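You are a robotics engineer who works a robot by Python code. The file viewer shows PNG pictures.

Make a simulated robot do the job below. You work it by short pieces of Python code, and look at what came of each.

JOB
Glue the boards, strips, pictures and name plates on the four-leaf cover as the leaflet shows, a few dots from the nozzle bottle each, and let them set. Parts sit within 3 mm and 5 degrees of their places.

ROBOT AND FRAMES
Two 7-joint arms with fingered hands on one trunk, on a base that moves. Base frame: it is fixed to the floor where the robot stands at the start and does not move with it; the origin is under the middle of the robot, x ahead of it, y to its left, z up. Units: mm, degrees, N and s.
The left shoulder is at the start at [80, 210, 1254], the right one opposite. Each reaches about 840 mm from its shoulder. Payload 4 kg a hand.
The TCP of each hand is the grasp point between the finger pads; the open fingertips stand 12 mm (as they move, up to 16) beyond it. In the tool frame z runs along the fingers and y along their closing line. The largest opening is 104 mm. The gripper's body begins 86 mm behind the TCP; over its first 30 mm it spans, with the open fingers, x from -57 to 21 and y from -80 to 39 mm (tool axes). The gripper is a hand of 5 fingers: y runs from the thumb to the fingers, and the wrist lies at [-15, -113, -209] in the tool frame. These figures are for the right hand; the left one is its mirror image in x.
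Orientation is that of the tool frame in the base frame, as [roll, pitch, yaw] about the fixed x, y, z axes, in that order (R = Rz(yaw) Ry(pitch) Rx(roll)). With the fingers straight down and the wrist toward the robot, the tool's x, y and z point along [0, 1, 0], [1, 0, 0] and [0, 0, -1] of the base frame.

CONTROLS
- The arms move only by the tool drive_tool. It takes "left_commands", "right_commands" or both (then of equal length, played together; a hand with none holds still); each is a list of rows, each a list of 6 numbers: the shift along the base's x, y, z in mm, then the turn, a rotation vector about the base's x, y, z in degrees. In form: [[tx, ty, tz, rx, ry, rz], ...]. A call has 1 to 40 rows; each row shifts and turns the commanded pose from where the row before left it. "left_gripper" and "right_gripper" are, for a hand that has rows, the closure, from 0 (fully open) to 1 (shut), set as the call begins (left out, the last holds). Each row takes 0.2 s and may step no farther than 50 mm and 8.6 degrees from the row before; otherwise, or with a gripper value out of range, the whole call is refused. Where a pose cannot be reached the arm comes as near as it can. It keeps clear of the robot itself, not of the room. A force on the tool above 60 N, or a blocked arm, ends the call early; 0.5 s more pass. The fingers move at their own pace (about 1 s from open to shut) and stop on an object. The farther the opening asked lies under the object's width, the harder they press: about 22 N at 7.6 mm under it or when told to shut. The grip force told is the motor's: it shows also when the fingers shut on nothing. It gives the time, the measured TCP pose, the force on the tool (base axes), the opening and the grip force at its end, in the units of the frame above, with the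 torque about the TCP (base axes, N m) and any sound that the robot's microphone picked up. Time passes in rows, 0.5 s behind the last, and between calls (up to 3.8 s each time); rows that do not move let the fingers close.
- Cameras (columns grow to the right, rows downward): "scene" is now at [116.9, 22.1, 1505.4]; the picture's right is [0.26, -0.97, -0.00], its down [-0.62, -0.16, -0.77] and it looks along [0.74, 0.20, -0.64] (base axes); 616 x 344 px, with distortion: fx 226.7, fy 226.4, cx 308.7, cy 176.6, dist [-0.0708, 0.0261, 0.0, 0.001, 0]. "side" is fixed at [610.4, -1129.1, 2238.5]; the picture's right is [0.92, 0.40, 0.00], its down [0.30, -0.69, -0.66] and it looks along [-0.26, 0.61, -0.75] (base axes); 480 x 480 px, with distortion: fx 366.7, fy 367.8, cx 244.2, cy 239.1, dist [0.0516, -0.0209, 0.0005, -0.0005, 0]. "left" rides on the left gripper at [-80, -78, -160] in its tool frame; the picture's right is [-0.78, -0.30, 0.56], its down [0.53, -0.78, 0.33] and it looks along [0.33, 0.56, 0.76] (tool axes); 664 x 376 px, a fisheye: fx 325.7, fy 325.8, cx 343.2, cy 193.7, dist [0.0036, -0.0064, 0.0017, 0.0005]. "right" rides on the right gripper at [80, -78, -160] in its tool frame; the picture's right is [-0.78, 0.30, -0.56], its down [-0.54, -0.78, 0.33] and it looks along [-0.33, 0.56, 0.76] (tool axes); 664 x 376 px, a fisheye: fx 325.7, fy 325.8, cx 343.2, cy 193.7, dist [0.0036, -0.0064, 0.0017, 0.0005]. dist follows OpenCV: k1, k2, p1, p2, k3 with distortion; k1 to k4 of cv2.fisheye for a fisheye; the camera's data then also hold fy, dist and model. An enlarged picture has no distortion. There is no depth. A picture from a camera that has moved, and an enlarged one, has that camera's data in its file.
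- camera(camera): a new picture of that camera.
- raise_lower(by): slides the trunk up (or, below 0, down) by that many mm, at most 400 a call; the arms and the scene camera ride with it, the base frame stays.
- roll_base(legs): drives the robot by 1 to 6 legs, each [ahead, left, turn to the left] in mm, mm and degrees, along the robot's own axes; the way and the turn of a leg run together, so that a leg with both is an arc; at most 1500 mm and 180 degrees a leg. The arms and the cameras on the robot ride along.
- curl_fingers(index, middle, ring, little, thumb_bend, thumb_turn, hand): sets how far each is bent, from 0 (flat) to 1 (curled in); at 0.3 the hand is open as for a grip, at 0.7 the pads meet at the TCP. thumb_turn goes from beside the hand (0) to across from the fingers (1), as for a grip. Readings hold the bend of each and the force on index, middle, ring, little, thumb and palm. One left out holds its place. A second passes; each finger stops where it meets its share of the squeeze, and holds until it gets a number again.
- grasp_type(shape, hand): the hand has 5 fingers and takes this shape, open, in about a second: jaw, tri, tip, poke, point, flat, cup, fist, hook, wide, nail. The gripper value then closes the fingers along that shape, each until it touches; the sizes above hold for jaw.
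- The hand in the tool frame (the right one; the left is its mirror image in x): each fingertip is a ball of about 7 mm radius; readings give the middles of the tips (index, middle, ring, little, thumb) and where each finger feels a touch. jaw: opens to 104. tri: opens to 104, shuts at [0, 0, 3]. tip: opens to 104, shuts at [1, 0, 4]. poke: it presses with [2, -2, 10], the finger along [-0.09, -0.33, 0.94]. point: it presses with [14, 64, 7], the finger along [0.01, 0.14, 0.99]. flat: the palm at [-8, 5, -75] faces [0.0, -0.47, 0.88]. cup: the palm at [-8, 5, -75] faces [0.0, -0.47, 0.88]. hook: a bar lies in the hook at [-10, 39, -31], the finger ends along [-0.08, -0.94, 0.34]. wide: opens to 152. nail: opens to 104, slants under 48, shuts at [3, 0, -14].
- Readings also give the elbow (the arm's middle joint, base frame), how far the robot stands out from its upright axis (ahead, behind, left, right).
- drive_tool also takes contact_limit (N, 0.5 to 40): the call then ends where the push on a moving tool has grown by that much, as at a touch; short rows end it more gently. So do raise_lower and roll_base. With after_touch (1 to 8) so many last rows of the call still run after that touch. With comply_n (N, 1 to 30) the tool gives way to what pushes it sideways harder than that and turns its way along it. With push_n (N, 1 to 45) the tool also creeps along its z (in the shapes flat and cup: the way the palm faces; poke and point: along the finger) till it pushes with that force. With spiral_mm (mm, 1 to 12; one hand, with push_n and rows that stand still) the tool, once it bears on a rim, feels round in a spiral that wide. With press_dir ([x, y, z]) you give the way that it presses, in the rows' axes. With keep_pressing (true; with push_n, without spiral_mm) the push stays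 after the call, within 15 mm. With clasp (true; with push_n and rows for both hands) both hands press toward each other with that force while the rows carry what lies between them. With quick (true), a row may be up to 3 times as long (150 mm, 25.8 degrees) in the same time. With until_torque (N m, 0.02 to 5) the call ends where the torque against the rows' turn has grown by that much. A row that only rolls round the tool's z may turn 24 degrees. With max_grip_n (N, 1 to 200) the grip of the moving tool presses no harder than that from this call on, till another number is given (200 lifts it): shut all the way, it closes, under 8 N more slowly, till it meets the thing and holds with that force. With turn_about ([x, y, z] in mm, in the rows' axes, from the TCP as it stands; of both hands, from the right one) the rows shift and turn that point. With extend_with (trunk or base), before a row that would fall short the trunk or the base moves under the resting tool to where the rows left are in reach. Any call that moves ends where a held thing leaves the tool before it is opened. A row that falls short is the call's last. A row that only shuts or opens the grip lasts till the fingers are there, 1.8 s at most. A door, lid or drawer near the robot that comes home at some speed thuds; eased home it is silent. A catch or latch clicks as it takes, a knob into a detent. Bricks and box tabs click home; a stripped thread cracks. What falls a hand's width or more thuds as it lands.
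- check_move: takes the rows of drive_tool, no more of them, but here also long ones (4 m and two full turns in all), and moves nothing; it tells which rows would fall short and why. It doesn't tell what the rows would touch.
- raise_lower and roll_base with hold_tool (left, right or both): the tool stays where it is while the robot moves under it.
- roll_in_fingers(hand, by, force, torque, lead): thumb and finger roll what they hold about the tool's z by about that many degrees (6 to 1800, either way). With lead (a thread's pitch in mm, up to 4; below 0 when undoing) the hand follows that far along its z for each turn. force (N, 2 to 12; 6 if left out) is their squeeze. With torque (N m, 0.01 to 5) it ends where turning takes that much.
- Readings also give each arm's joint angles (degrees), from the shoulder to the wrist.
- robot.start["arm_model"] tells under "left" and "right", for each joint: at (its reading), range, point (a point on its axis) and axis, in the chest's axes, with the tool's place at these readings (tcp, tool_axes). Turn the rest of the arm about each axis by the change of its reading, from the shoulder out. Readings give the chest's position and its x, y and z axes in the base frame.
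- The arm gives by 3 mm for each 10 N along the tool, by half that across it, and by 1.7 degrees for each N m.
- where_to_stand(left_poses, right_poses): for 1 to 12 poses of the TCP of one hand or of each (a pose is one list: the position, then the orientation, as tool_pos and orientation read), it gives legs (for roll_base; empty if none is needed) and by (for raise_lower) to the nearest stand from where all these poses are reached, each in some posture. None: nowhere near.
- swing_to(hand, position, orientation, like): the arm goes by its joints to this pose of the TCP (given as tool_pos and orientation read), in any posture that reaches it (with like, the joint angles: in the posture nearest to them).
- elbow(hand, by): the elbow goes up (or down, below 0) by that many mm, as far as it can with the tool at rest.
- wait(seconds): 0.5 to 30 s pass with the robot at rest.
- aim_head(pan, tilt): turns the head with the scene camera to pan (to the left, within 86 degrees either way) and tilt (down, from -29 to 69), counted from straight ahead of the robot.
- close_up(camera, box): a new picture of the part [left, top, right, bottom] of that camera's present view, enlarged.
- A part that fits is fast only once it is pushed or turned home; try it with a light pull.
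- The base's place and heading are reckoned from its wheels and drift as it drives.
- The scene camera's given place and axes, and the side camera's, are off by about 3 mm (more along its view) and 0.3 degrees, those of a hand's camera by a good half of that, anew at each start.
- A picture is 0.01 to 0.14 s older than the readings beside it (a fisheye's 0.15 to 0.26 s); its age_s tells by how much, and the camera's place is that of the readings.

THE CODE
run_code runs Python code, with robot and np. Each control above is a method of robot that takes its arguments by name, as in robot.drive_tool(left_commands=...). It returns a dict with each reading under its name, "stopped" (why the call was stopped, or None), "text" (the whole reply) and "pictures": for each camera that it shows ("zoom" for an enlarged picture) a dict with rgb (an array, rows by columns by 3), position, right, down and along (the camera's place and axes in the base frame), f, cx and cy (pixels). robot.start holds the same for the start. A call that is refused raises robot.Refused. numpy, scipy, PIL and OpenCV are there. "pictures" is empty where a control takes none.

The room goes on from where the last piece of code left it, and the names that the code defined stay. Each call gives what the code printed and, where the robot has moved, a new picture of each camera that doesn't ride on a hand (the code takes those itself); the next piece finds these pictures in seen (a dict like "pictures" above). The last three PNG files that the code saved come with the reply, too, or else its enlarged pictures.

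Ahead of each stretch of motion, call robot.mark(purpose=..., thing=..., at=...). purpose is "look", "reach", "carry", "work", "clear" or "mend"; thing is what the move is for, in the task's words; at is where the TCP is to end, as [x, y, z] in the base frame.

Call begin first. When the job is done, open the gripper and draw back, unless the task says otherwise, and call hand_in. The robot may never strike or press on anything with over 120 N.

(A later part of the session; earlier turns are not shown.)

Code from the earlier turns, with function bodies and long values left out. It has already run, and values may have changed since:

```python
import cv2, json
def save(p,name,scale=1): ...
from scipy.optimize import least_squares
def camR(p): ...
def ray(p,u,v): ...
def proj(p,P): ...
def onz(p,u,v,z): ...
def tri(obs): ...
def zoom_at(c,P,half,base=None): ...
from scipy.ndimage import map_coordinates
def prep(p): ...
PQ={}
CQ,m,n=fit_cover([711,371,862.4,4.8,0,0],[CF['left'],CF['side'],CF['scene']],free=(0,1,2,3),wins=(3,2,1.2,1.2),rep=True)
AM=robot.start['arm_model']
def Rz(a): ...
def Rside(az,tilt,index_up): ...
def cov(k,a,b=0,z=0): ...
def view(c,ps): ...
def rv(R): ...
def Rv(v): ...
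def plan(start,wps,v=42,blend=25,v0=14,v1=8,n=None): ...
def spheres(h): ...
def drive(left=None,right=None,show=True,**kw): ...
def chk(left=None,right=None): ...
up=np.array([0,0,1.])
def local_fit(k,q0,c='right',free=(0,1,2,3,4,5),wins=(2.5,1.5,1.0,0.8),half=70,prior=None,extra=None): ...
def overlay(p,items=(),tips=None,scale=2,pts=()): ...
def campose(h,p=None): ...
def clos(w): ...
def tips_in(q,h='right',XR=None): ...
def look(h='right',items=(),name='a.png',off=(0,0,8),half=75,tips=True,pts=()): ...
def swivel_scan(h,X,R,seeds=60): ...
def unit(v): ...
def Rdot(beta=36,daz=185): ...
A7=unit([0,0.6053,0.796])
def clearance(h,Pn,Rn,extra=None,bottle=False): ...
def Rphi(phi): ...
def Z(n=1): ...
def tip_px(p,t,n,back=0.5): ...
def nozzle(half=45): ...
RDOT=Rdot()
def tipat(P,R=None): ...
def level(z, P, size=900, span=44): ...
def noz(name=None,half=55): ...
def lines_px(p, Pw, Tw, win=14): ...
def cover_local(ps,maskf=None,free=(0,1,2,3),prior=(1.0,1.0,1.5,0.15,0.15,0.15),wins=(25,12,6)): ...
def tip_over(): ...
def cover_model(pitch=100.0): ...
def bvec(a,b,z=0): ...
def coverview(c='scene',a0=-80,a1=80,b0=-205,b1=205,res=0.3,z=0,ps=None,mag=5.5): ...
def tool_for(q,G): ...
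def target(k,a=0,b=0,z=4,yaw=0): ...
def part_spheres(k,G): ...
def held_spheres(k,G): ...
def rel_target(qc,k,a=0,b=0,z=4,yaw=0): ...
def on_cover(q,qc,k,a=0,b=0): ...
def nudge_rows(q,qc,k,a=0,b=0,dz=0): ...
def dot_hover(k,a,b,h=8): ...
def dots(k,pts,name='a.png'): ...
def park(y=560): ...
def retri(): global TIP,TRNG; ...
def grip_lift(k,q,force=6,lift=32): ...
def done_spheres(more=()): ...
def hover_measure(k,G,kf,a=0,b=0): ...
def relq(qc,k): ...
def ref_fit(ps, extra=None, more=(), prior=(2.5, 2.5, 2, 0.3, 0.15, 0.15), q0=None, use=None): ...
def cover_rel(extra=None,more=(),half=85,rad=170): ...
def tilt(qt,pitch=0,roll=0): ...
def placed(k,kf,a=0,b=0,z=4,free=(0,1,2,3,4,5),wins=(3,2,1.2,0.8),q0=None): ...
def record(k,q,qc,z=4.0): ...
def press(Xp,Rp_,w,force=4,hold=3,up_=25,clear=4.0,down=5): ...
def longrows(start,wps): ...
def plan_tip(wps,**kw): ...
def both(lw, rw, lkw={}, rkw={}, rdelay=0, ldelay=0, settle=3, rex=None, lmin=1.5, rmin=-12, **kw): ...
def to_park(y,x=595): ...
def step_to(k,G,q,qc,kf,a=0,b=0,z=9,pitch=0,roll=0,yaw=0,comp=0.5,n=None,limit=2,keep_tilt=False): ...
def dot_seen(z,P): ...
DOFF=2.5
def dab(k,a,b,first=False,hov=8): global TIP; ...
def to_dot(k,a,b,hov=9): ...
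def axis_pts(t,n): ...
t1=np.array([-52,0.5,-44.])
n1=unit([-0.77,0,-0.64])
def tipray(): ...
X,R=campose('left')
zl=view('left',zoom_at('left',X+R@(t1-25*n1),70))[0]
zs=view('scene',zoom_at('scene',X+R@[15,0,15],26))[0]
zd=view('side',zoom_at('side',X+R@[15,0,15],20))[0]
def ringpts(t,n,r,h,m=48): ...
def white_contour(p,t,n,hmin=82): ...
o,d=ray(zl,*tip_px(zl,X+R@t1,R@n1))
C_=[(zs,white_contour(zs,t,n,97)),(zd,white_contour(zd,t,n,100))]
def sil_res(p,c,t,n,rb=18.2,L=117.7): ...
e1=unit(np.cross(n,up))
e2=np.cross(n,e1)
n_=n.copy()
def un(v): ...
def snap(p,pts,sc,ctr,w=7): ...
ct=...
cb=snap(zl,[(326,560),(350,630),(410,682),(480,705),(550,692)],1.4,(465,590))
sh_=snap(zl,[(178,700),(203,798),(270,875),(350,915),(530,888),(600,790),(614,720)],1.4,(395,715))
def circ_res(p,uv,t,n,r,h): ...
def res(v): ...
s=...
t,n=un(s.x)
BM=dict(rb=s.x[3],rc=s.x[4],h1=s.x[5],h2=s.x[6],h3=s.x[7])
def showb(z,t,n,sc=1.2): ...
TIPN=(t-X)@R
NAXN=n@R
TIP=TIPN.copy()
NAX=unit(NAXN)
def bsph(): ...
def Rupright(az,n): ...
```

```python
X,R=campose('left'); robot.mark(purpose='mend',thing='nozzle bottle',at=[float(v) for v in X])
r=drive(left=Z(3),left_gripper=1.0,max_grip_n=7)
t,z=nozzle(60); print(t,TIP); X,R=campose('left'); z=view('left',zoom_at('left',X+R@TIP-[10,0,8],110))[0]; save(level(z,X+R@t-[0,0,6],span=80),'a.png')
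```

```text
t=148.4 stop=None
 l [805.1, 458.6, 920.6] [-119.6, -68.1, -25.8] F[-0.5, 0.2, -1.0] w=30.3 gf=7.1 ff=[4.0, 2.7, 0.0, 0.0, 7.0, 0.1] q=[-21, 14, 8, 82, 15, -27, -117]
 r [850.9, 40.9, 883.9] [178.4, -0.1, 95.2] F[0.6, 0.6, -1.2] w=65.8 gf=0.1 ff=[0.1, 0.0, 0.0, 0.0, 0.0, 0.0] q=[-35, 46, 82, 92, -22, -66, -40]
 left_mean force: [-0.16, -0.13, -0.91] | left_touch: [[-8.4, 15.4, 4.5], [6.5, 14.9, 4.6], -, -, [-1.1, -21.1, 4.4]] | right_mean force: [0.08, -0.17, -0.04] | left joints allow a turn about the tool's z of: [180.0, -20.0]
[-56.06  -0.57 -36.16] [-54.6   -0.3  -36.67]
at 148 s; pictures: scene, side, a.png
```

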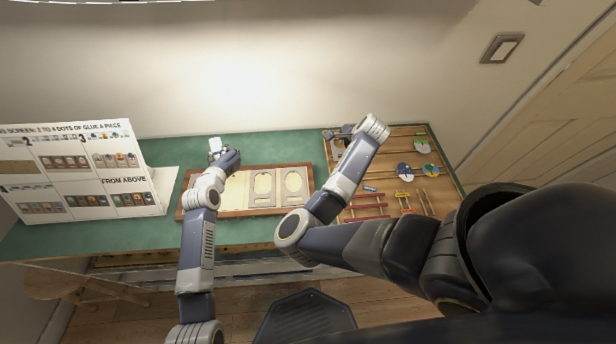

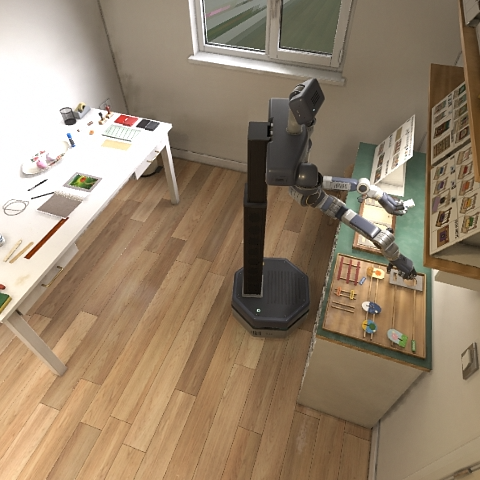

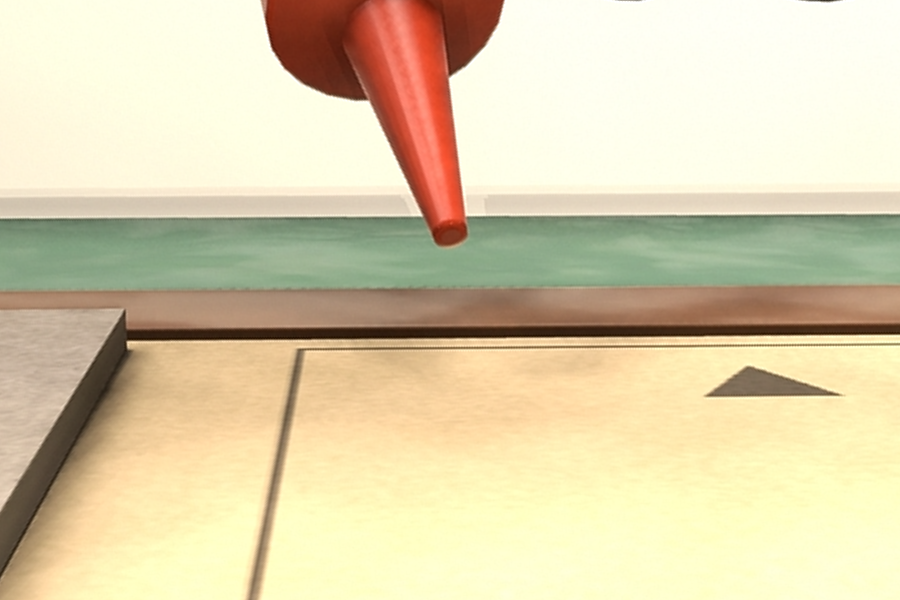

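```python
TIP=np.array([-55.8,0.2,-35.2]); NAX=unit(NAXN+np.array([-.012,0,.02])); TRNG=147
Ru=Rupright(-40,NAX); STAND=cov(1,20,-20,0); XS=STAND+[0,0,117.7]-Ru@TIP; X,R=campose('left')
wps=[(X+[-4,-4,26],Rphi(-14)),(np.array([775,430,955.]),Rphi(-75)),(XS+[5,5,36],Rphi(-145)),(XS+[0,0,14],Ru),(XS+[0,0,8],Ru)]
rows,P_,R_=plan((X,R),wps,v=38,blend=20,v0=10,v1=6); rows=np.vstack([rows,Z(3)]); print(len(rows),XS)
base=np.array([np.r_[TIP-NAX*117.7+19*unit(np.cross(NAX,[0,np.cos(a),np.sin(a)])),0] for a in np.linspace(0,6.28,12)])
print(clearance('left',P_,R_,np.vstack([bsph(),base]))); c=chk(rows); print(c[:200])
print('min heights',[round(min((P+Rr@b[:3])[2]-b[3] for b in np.vstack([bsph(),base]))-CQ[2]) for P,Rr in zip(P_,R_)])
```

```text
30 [718.26 403.09 913.09]
{'bench': (25, 27, 24), 'cover': (1, 27, 24)}
every row is in reach
left fingertips at the last pose, as now bent (base frame): [[740.0, 414.0, 928.0], [731.0, 420.0, 915.0], [666.0, 443.0, 943.0], [656.0, 449.0, 936.0], [705.0, 382.0, 921.0]]
min heights [11, 17, 30, 42, 47, 52, 58, 62, 63, 65, 66, 63, 59, 54, 49, 45, 41, 38, 36, 34, 33, 32, 31, 27, 22, 17, 13, 6]
at 148 s; pictures: scene, side
```

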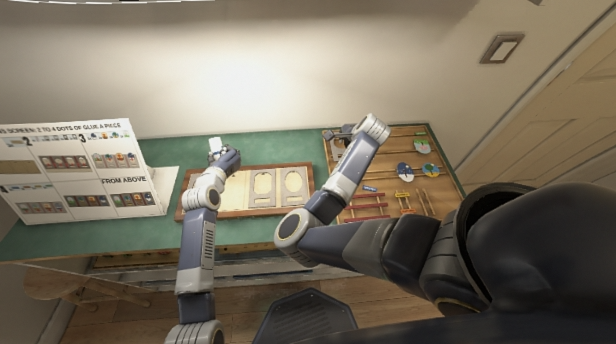

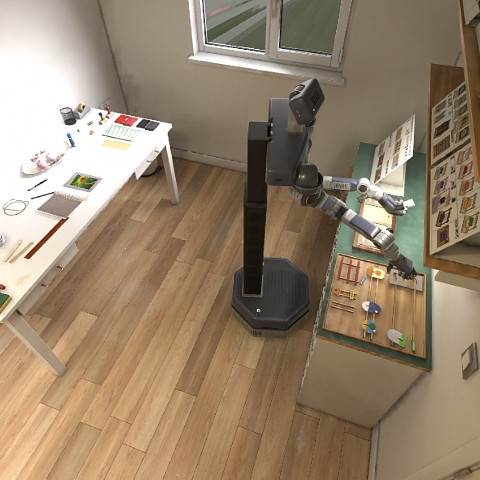

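```python
robot.mark(purpose='mend',thing='nozzle bottle',at=[float(v) for v in XS])
r=drive(left=rows)
X,R=campose('left'); t,z=nozzle(60); print(t,TIP)
t=X+R@t; n=R@NAX
zl=view('left',zoom_at('left',t-55*n,130))[0]; zs=view('scene',zoom_at('scene',t-60*n,32))[0]; zd=view('side',zoom_at('side',t-60*n,22))[0]
save(showb(zl,t,n,1.4),'a.png'); save(showb(zs,t,n,1.4),'b.png'); save(showb(zd,t,n,1.4),'c.png')
```

```text
t=154.5 stop=None
 l [721.1, 403.2, 924.4] [177.6, 52.3, 137.8] F[0.2, -0.2, -0.7] w=31.1 gf=6.4 ff=[4.0, 2.4, 0.1, 0.1, 6.6, 0.1] q=[-47, 2, 36, 101, 6, -41, 56]
 r [850.7, 41.3, 883.4] [178.4, -0.1, 95.2] F[0.6, 0.2, 0.2] w=65.8 gf=0.1 ff=[0.1, 0.1, 0.0, 0.1, 0.1, 0.1] q=[-35, 46, 82, 92, -22, -66, -40]
 left_mean force: [-0.22, 0.12, -1.03] | left_touch: [[-8.6, 16.5, 3.0], [6.5, 15.5, 5.0], -, -, [-1.0, -21.0, 4.2]] | right_mean force: [-0.29, 0.31, -0.17] | left joints allow a turn about the tool's z of: [20.0, -210.0]
[-53.56  -0.13 -35.62] [-55.8   0.2 -35.2]
at 155 s; pictures: scene, side, a.png, b.png, c.png
```

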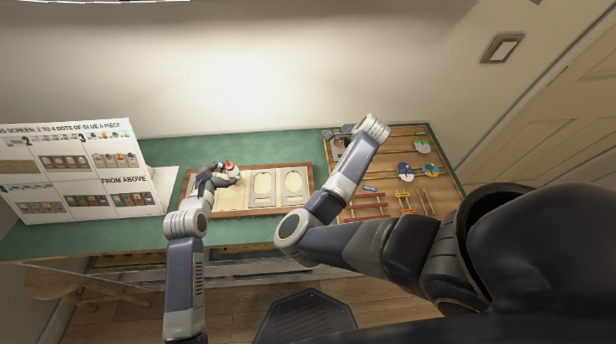

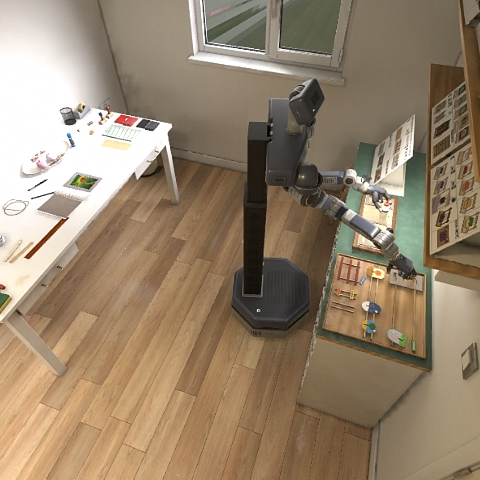

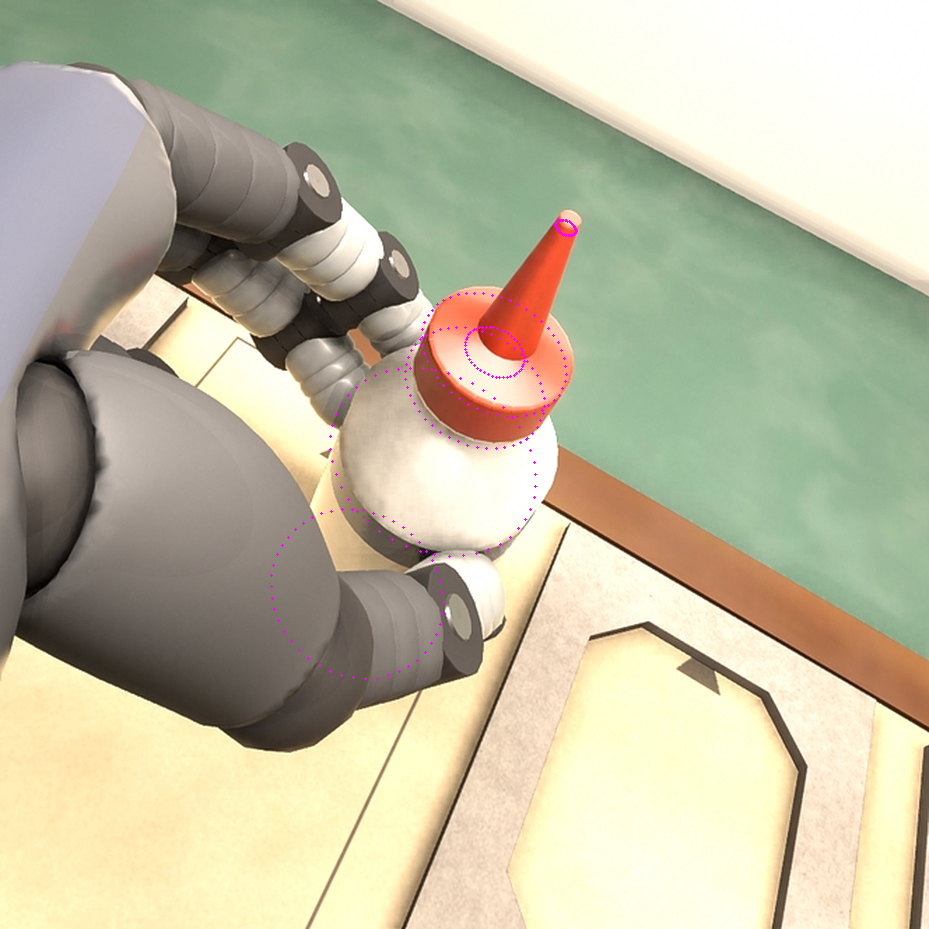

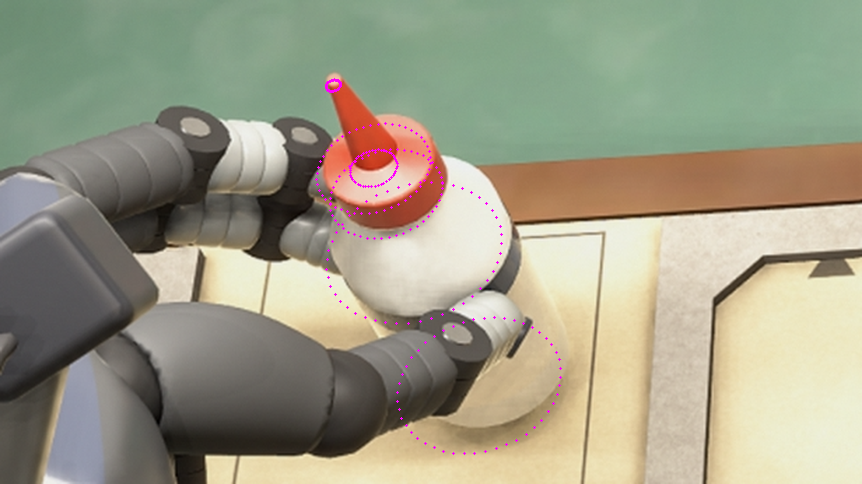

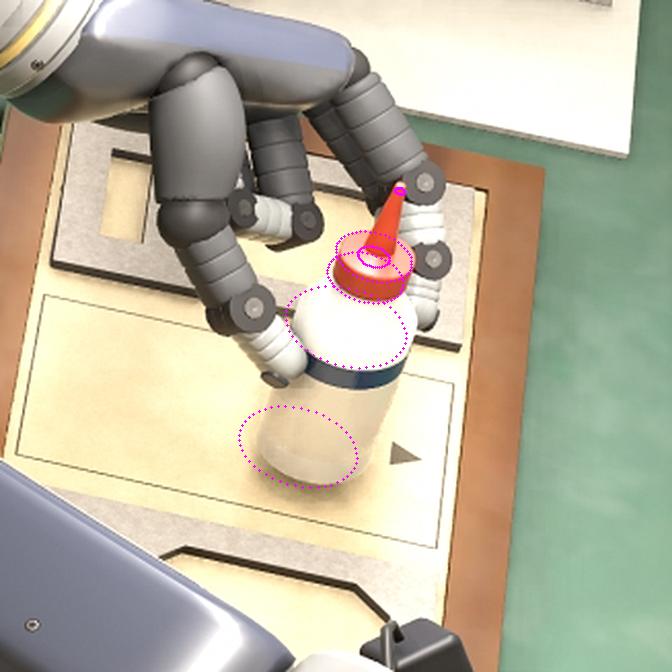

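```python
X,R=campose('left'); NAX=unit([-np.cos(np.radians(40)),0.03,-np.sin(np.radians(40))]); Ru=Rupright(-40,NAX); rr=rv(Ru@R.T); print(rr,(X+R@TIP)[2]-117.7-CQ[2])
rows=np.vstack([np.r_[0,0,-3,rr/2],np.r_[0,0,-2.5,rr/2],np.tile([0,0,-1.3,0,0,0],(8,1))])
r=drive(left=rows,contact_limit=1.5)
X,R=campose('left'); t=X+R@TIP; n=R@NAX
zl=view('left',zoom_at('left',t-55*n,130))[0]; zs=view('scene',zoom_at('scene',t-60*n,32))[0]; zd=view('side',zoom_at('side',t-60*n,22))[0]
print(t-cov(1,0,0)); save(showb(zs,t,n,1.4),'b.png'); save(showb(zd,t,n,1.4),'c.png')
```

```text
[ 1.65  1.66 -0.03] 10.667146905022491
t=156.8 stop=stopped in row 9 (left hand): the force on the tool changed by as much as was asked; the commanded pose now lies on the row's line, as far along as the tool got
 l [720.0, 403.4, 912.3] [177.4, 49.8, 137.7] F[0.6, 0.4, -0.4] w=29.7 gf=6.5 ff=[4.3, 3.1, 0.0, 0.0, 7.1, 0.0] q=[-47, 2, 35, 100, 3, -42, 56]
 r [850.7, 41.3, 883.4] [178.4, -0.1, 95.2] F[0.6, 0.4, 0.4] w=65.8 gf=0.0 ff=[0.1, 0.0, 0.0, 0.1, 0.1, 0.0] q=[-35, 46, 82, 92, -22, -66, -40]
 left_touch: [[-8.2, 16.7, 4.2], [5.6, 14.9, 6.2], -, -, [0.5, -20.8, 4.0]] | left joints allow a turn about the tool's z of: [20.0, -210.0] | stopped in row 9 (left hand): the force on the tool changed by as much as was asked; the commanded pose now lies on the row's line, as far along as the tool got
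[ 24.79 -19.   116.4 ]
at 157 s; pictures: scene, side, b.png, c.png
```

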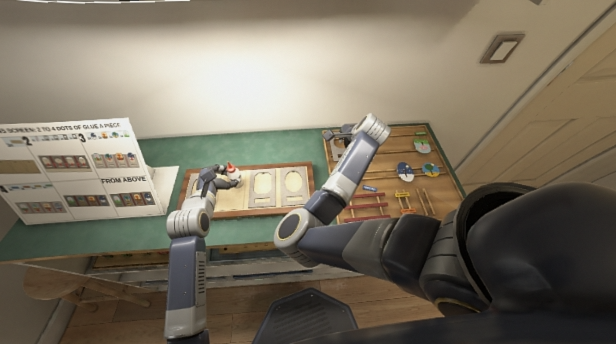

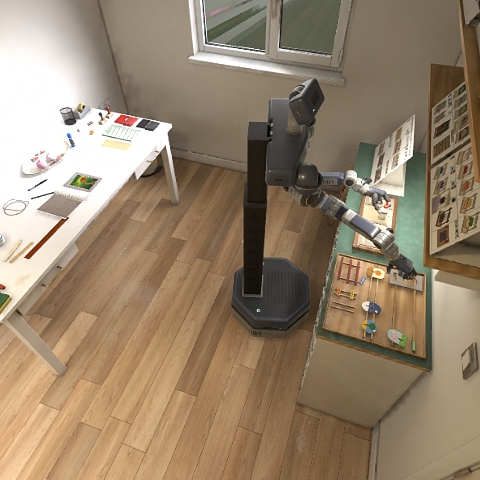

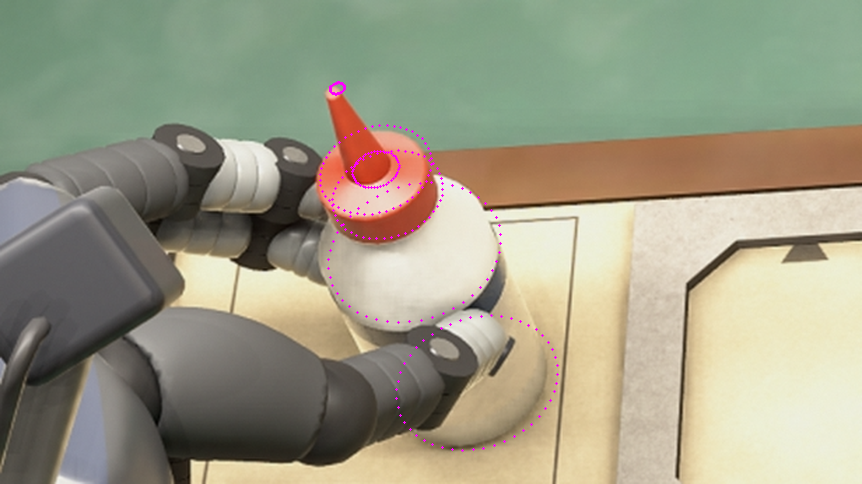

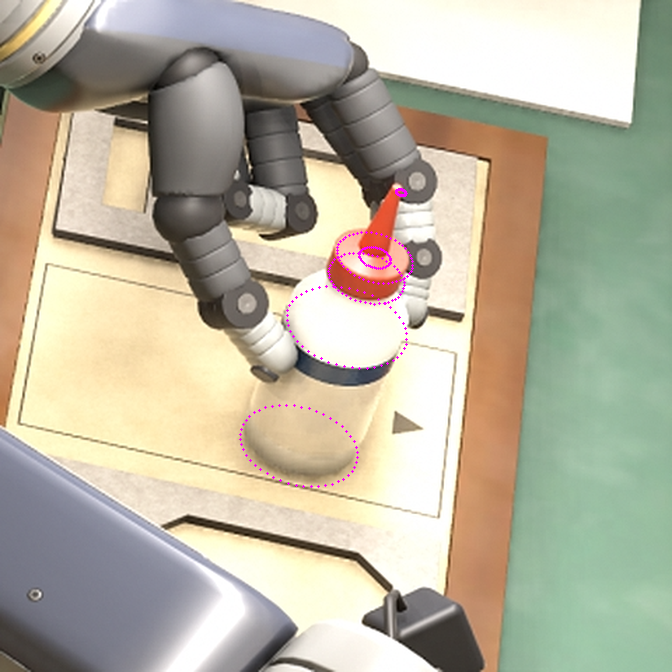

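```python
r=drive(left=Z(4),left_gripper=clos(52))
X,R=campose('left'); t=X+R@TIP; n=up
zl=view('left',zoom_at('left',t-35*n,90))[0]; zs=view('scene',zoom_at('scene',t-50*n,28))[0]; zd=view('side',zoom_at('side',t-60*n,22))[0]
save(showb(zl,t,n,1.4),'a.png'); save(showb(zs,t,n,1.6),'b.png'); save(showb(zd,t,n,1.4),'c.png')
```

```text
t=158.5 stop=None
 l [720.0, 403.4, 912.5] [177.4, 49.9, 137.6] F[0.2, 0.1, 0.1] w=52.2 gf=0.1 ff=[0.1, 0.1, 0.1, 0.1, 0.0, 0.1] q=[-47, 2, 35, 100, 3, -42, 56]
 r [850.7, 41.3, 883.4] [178.4, -0.1, 95.2] F[-0.4, 0.6, -0.6] w=65.8 gf=0.1 ff=[0.0, 0.0, 0.0, 0.0, 0.1, 0.0] q=[-35, 46, 82, 92, -22, -66, -40]
 left_mean force: [-0.11, 0.0, -0.04] | right_mean force: [-0.08, -0.16, -0.22] | left joints allow a turn about the tool's z of: [20.0, -210.0]
at 159 s; pictures: scene, side, a.png, b.png, c.png
```

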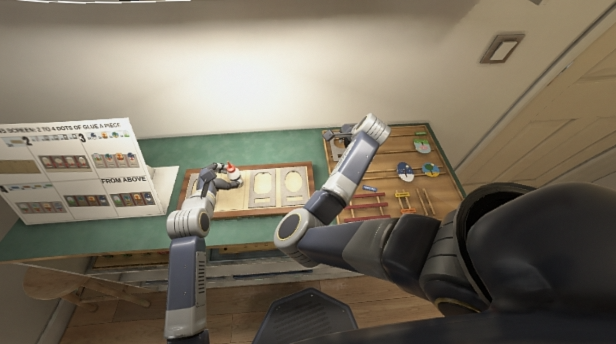

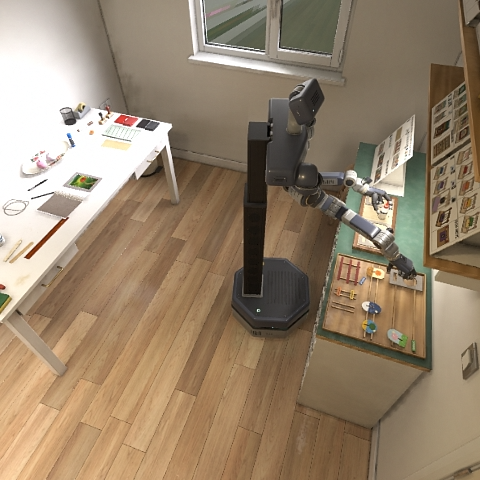

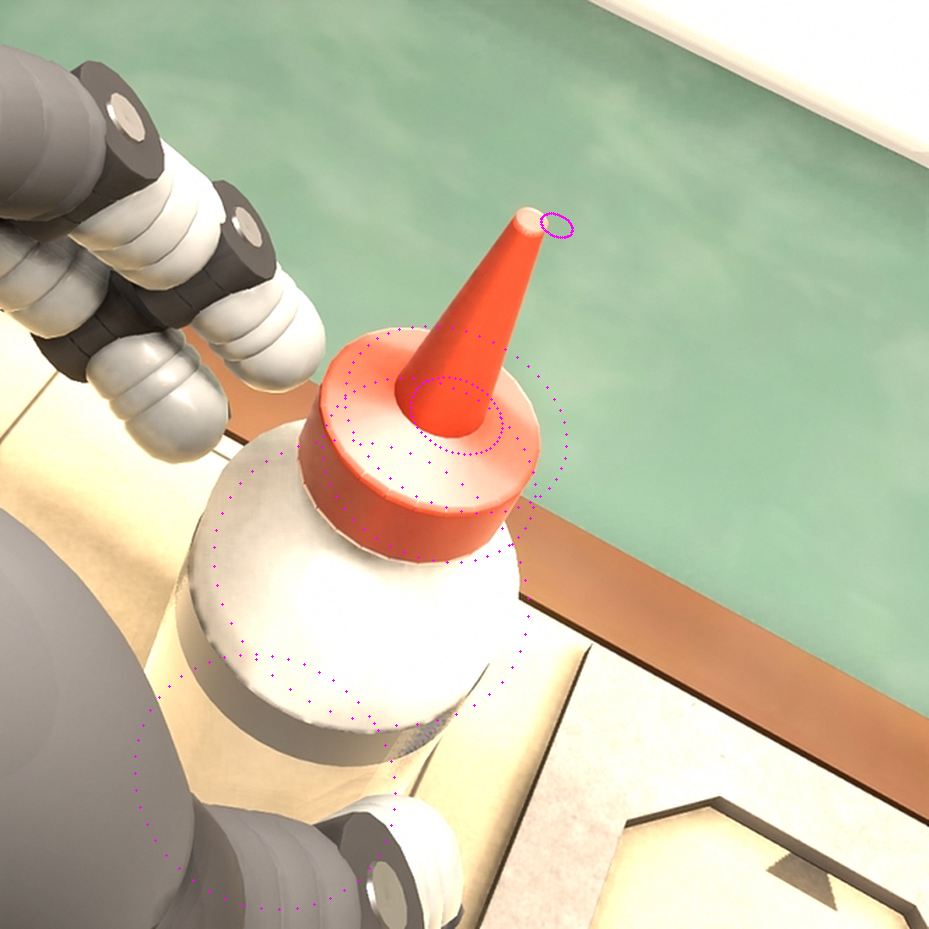

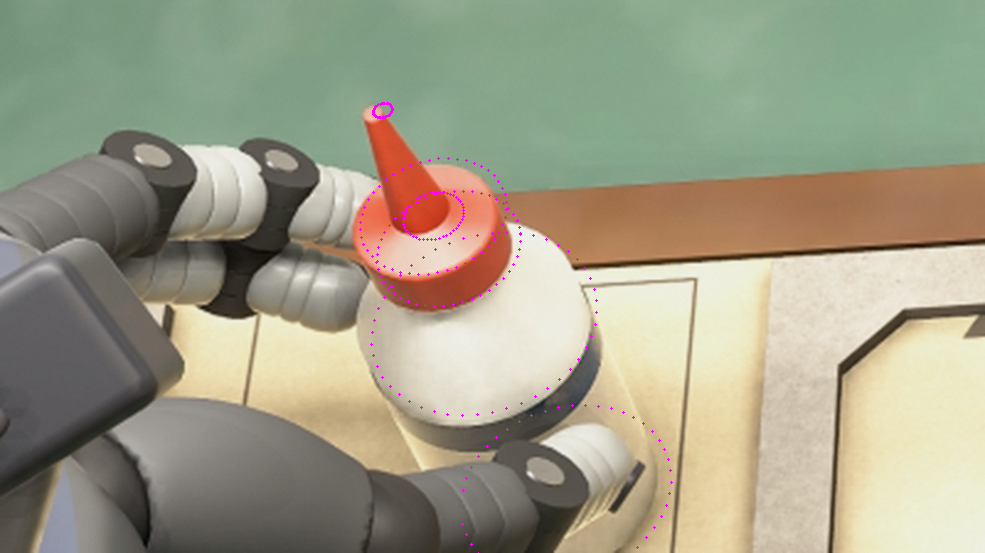

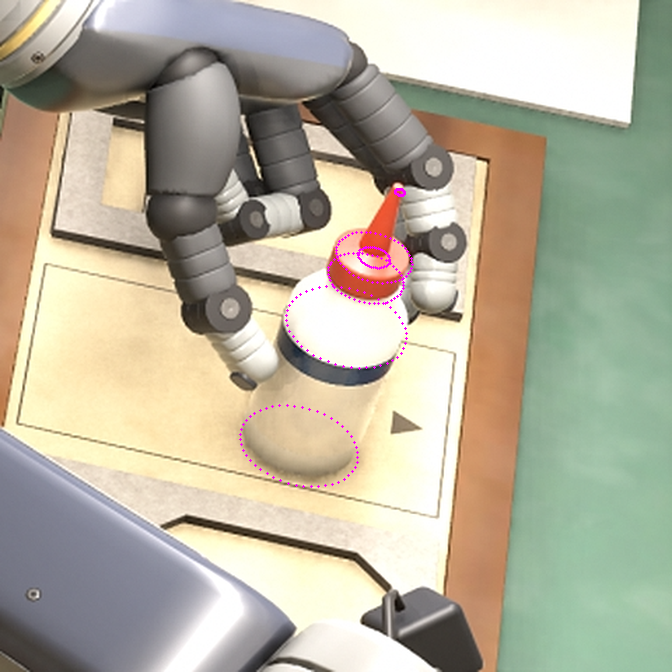

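```python
f_=lambda uv,sc:(np.array(uv)+.5)/sc-.5
obs=[(zl,*f_((530,221),1.4)),(zs,*f_((374,115),1.6)),(zd,*f_((397,188),1.4))]; P3,e=tri(obs); print(P3,e,P3[2]-CQ[2],[onz(*o,CQ[2]+117.5) for o in obs],tri(obs[:2]))
TB=onz(*obs[0],CQ[2]+117.5)
RG2=Rside(-40,20,True); g=np.array([0,-0.6,3.9]); XG2=np.r_[TB[:2],CQ[2]+40.7]-RG2@g
X,R=campose('left'); rows,P_,R_=plan((X,R),[(XG2,RG2)],v=24,v0=12,v1=6); rows=np.vstack([rows,Z(3)]); print(len(rows),XG2-X)
S=spheres('left'); W=S[:,:3]@RG2.T+XG2; L=(W-cov(1,0,0))@Rz(CQ[3]); print(np.c_[L[:,:2],L[:,2]-S[:,3]].round(0)[[6,7,8,9,10,13,17]]); c=chk(rows); print(c[:30])
if c.startswith('every'):
    robot.mark(purpose='mend',thing='nozzle bottle',at=[float(v) for v in XG2]); r=drive(left=rows)
    X,R=campose('left'); t=TB; n=up; print('bottle axis at grip height in tool',(np.r_[TB[:2],X[2]+(R@g)[2]]-X)@R,'height',X[2]+(R@g)[2]-CQ[2])
    zl=view('left',zoom_at('left',t-35*n,90))[0]; zs=view('scene',zoom_at('scene',t-50*n,28))[0]; zd=view('side',zoom_at('side',t-60*n,26))[0]
    save(showb(zl,t,n,1.4),'a.png'); save(showb(zs,t,n,1.6),'b.png'); save(showb(zd,t,n,1.4),'c.png')
```

```text
[724.01 398.93 977.52] [0.4, 0.5, 0.2] 116.45272939968072 [array([722.68, 399.21, 978.56]), array([723.49, 398.  , 978.56]), array([723.72, 397.75, 978.56])] (array([725.95, 399.5 , 975.56]), [0.2, 0.2])
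9 [ 1.08 -2.25 -9.24]
[[  -8.   38.    5.]
 [ -17.   20.    8.]
 [ -12.   15.   20.]
 [   4.   33.   21.]
 [ -28.   58.   11.]
 [ -67.   48.   21.]
 [-204.   46.   41.]]
every row is in reach
left fin
t=160.4 stop=None
 l [721.1, 401.0, 902.1] [-179.6, 70.2, 140.1] F[-0.9, 0.5, -0.2] w=52.2 gf=0.1 ff=[0.0, 0.1, 0.0, 0.0, 0.0, 0.1] q=[-48, -4, 38, 91, 41, -17, 38]
 r [850.6, 41.4, 883.5] [178.4, -0.1, 95.2] F[0.0, 0.3, -0.6] w=65.8 gf=0.0 ff=[0.0, 0.0, 0.0, 0.1, 0.0, 0.0] q=[-35, 46, 82, 92, -22, -66, -40]
 left_mean force: [-0.28, 0.04, -0.05] | right_mean force: [0.39, 0.06, -0.06] | left joints allow a turn about the tool's z of: [0.0, 0.0]
bottle axis at grip height in tool [-0.07 -0.58  4.08] height 39.24645777198646
at 160 s; pictures: scene, side, a.png, b.png, c.png
```

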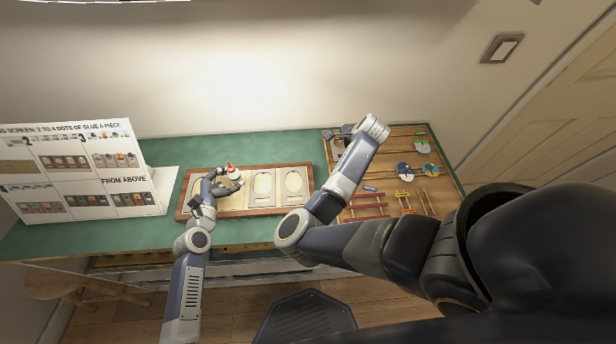

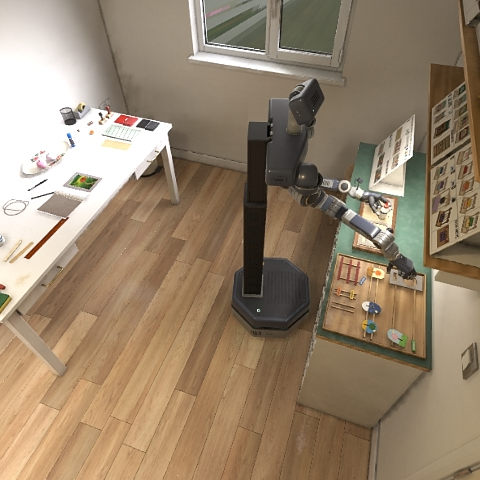

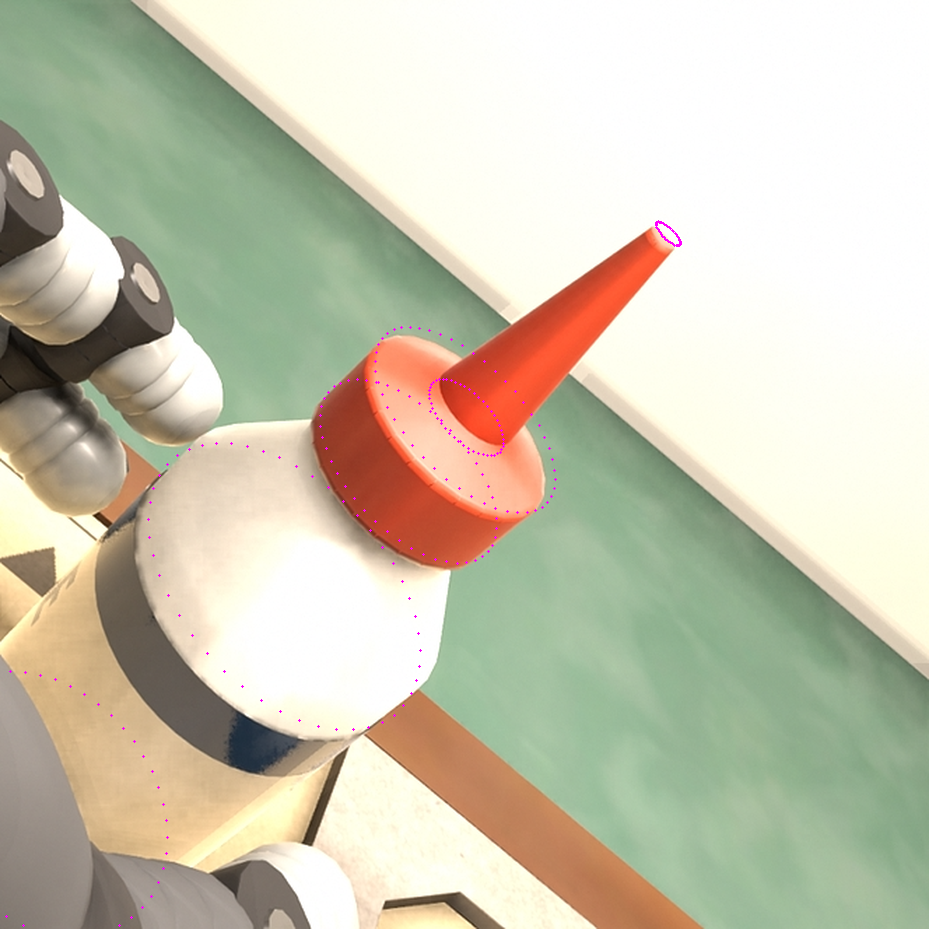

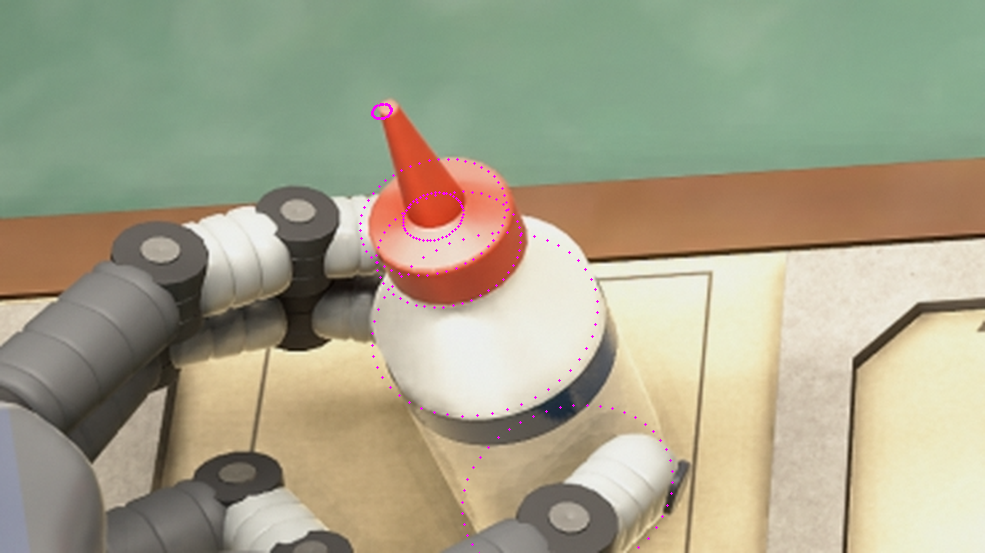

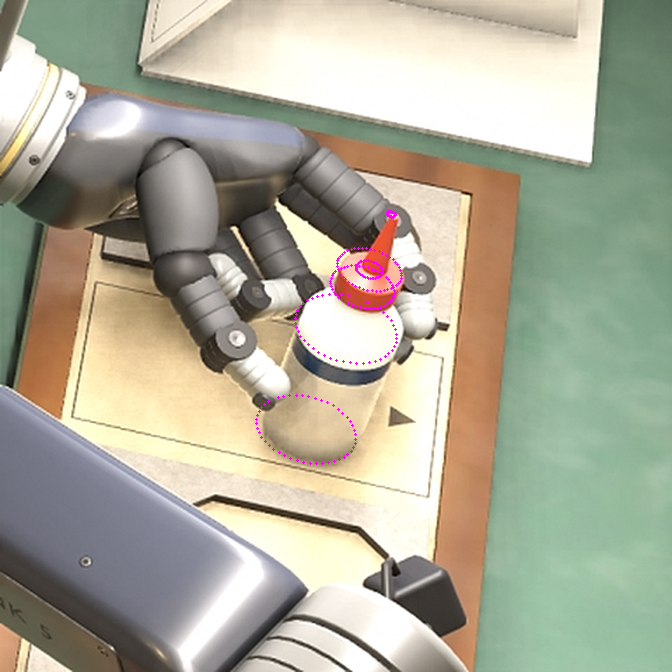

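```python
r=drive(left=Z(5),left_gripper=1.0,max_grip_n=7.9); print(r['left_fingertips'])
X,R=campose('left'); t=TB; n=up
zl=view('left',zoom_at('left',t-35*n,90))[0]; zs=view('scene',zoom_at('scene',t-50*n,28))[0]; zd=view('side',zoom_at('side',t-60*n,26))[0]
save(showb(zl,t,n,1.4),'a.png'); save(showb(zs,t,n,1.6),'b.png'); save(showb(zd,t,n,1.4),'c.png')
```

```text
t=162.5 stop=None
 l [721.1, 400.9, 902.1] [-179.6, 70.2, 140.1] F[0.5, -0.3, 1.0] w=32.3 gf=7.7 ff=[3.0, 4.3, 0.1, 0.0, 7.2, 0.0] q=[-48, -4, 38, 91, 41, -17, 38]
 r [850.6, 41.4, 883.5] [178.4, -0.1, 95.2] F[-0.5, -0.3, 0.0] w=65.8 gf=0.1 ff=[0.0, 0.0, 0.0, 0.0, 0.1, 0.0] q=[-35, 46, 82, 92, -22, -66, -40]
 left_mean force: [0.08, 0.03, 0.14] | left_touch: [[-8.2, 17.7, 3.0], [7.8, 17.3, 4.8], -, -, [-1.2, -19.6, 4.4]] | right_mean force: [0.01, 0.07, 0.02] | left joints allow a turn about the tool's z of: [0.0, 0.0]
[[-9.3, 22.4, 4.2], [8.6, 22.9, 3.9], [25.1, -6.2, -63.2], [36.1, -6.6, -67.6], [0.6, -25.2, 3.0]]
at 163 s; pictures: scene, side, a.png, b.png, c.png
```

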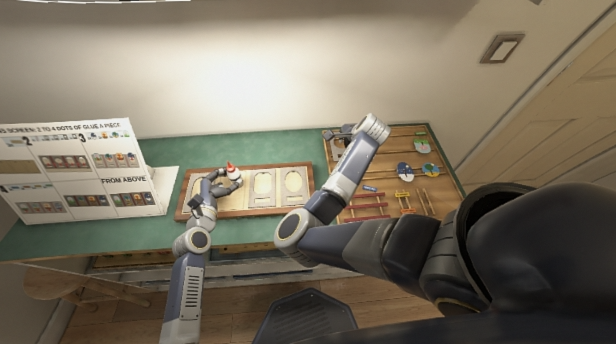

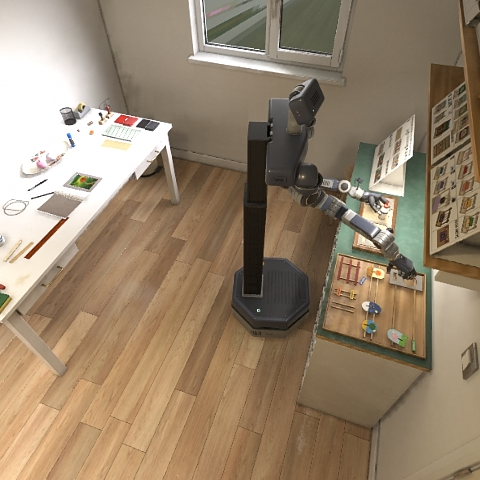

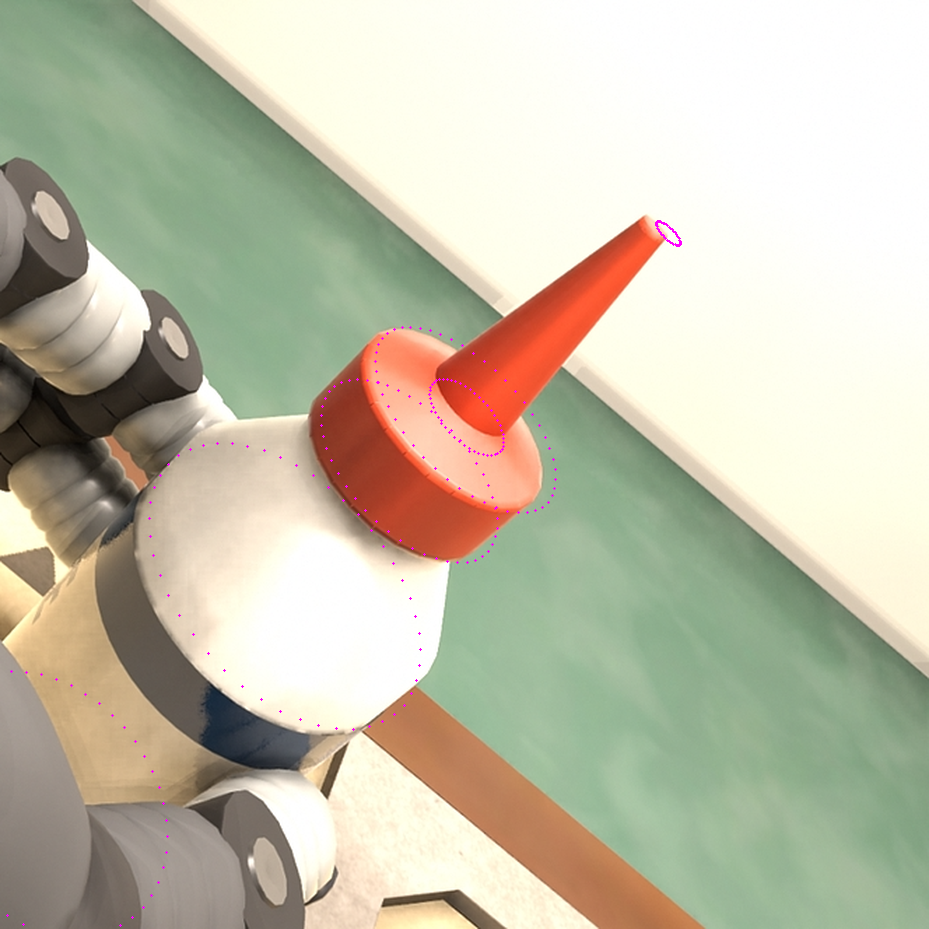

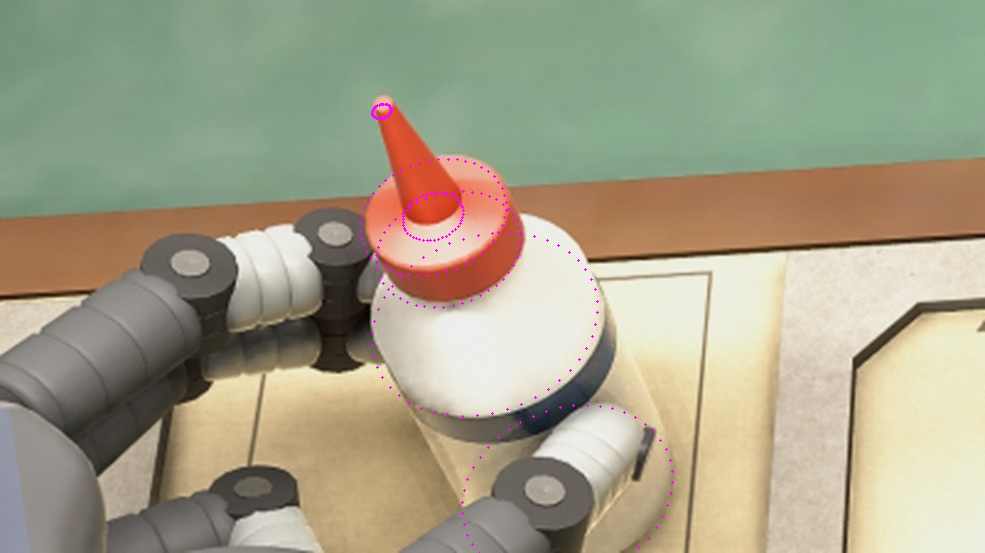

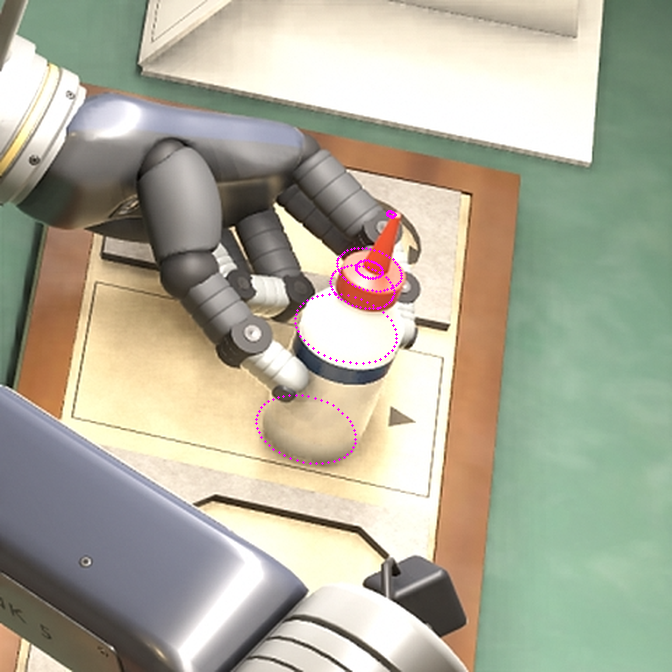

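```python
obs=[(zl,*f_((654,227),1.4)),(zs,*f_((384,104),1.6)),(zd,*f_((390,213),1.4))]; P3,e=tri(obs); print(P3,e,P3[2]-CQ[2],tri(obs[:2]))
o,d=ray(*obs[0]); TRNG=float((P3-o)@d); TIP=(o+d*TRNG-X)@R; NAX=unit(TIP-np.array([0,-1.3,3.7])); print(TIP,TRNG,NAX,up@R)
TIP0=TIP.copy(); NAX0=NAX.copy(); GRIP2=(X.copy(),R.copy()); RDOT_OLD=RDOT.copy(); RDOT=Rdot(35,185); print(rv(RDOT@RDOT_OLD.T))
P=cov(1,57+DOFF,31,0); XD=P+[0,0,9]-RDOT@TIP
wps=[(X+[0,0,26],None),(np.array([745,415,955.]),Rphi(-130)),(np.array([785,440,972.]),Rphi(-65)),(XD+[0,0,26],Rphi(-10)),(XD+[0,0,10],RDOT),(XD,RDOT)]
rows,P_,R_=plan((X,R),wps,v=40,blend=16,v0=10,v1=6); rows=np.vstack([rows,Z(3)]); print(len(rows),XD)
base=np.array([np.r_[TIP-NAX*117.7+18.5*unit(np.cross(NAX,[0,np.cos(a),np.sin(a)])),0] for a in np.linspace(0,6.28,12)])
print(clearance('left',P_[3:],R_[3:],np.vstack([bsph(),base]))); c=chk(rows); print(c[:30])
print('min heights',[round(min((P+Rr@b[:3])[2]-b[3] for b in np.vstack([bsph(),base,spheres('left')]))-CQ[2]) for P,Rr in zip(P_,R_)])
```

```text
[723.04 399.86 978.43] [0.8, 1.3, 0.9] 117.36186912945095 (array([725.58, 400.06, 976.95]), [0.2, 0.2])
[-72.88   0.49 -22.86] 156.05812027533136 [-0.94  0.02 -0.34] [-0.94 -0.   -0.34]
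[ 0.71 -0.11 -0.8 ]
31 [799.11 452.63 933.83]
{'bench': (27, 25, 19), 'cover': (3, 25, 19)}
every row is in reach
left fin
min heights [-3, 15, 26, 29, 32, 35, 39, 44, 49, 53, 57, 62, 67, 73, 79, 81, 84, 84, 80, 71, 63, 55, 49, 43, 38, 34, 25, 17, 8]
at 163 s; pictures: scene, side
```

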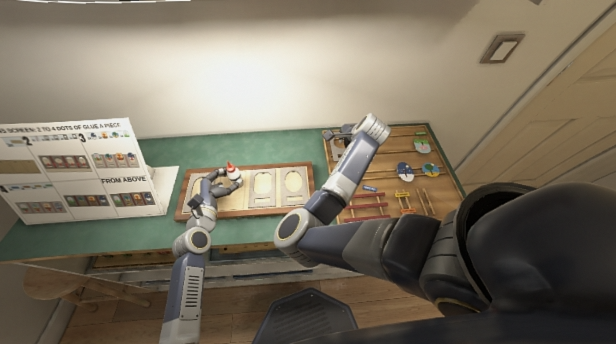

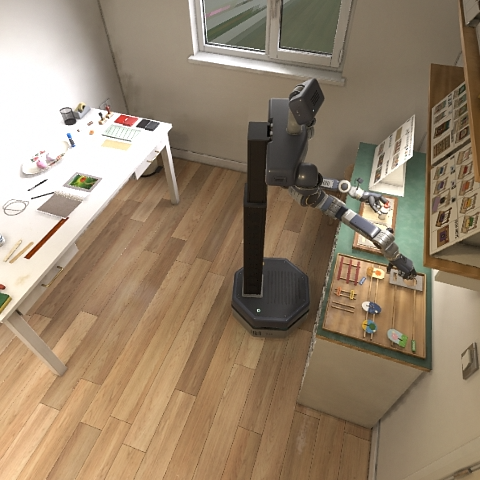

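```python
robot.mark(purpose='carry',thing='nozzle bottle to the field of the round board',at=[float(v) for v in XD])
r=drive(left=rows); t,z=nozzle(55); print(t,TIP); X,R=campose('left'); P=X+R@t; print((P-cov(1,0,0))@Rz(CQ[3])); save(level(z,P),'a.png')
(q,e,n),ps=local_fit('b_round',PQ['b_round'],free=(0,1,2,3),wins=(5,3,1.5,1,0.8)); print(q,PQ['b_round'],e,n); print(tips_in(q)); look('right',[('b_round',q,(0,255,0))],'b.png',off=(0,30,20),half=130)
```

```text
t=168.9 stop=None
 l [799.6, 451.2, 934.8] [-118.7, -68.0, -27.4] F[-0.6, -0.4, -1.2] w=32.3 gf=8.1 ff=[2.9, 4.3, 0.0, 0.0, 6.8, 0.0] q=[-22, 14, 8, 86, 13, -30, -115]
 r [850.8, 41.3, 883.4] [178.4, -0.1, 95.2] F[0.6, 0.1, -0.4] w=65.8 gf=0.0 ff=[0.0, 0.0, 0.1, 0.0, 0.0, 0.0] q=[-35, 46, 82, 92, -22, -66, -40]
 left_mean force: [0.19, 0.09, -1.24] | left_touch: [[-8.6, 18.0, 2.6], [7.5, 17.9, 5.3], -, -, [0.1, -19.7, 4.0]] | right_mean force: [-0.18, -0.01, -0.03] | left joints allow a turn about the tool's z of: [170.0, -20.0]
[-72.16   0.25 -22.76] [-72.88   0.49 -22.86]
[59.25 29.18 10.15]
[891.84  45.14 859.     4.97   0.     0.  ] [891.67  46.78 857.78   5.16   0.     0.  ] 0.03 271
[[ -1.02   8.54  22.28]
 [ -0.73  -9.76  22.55]
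 [-80.64  -0.65  21.58]]
at 169 s; pictures: scene, side, a.png, b.png
```

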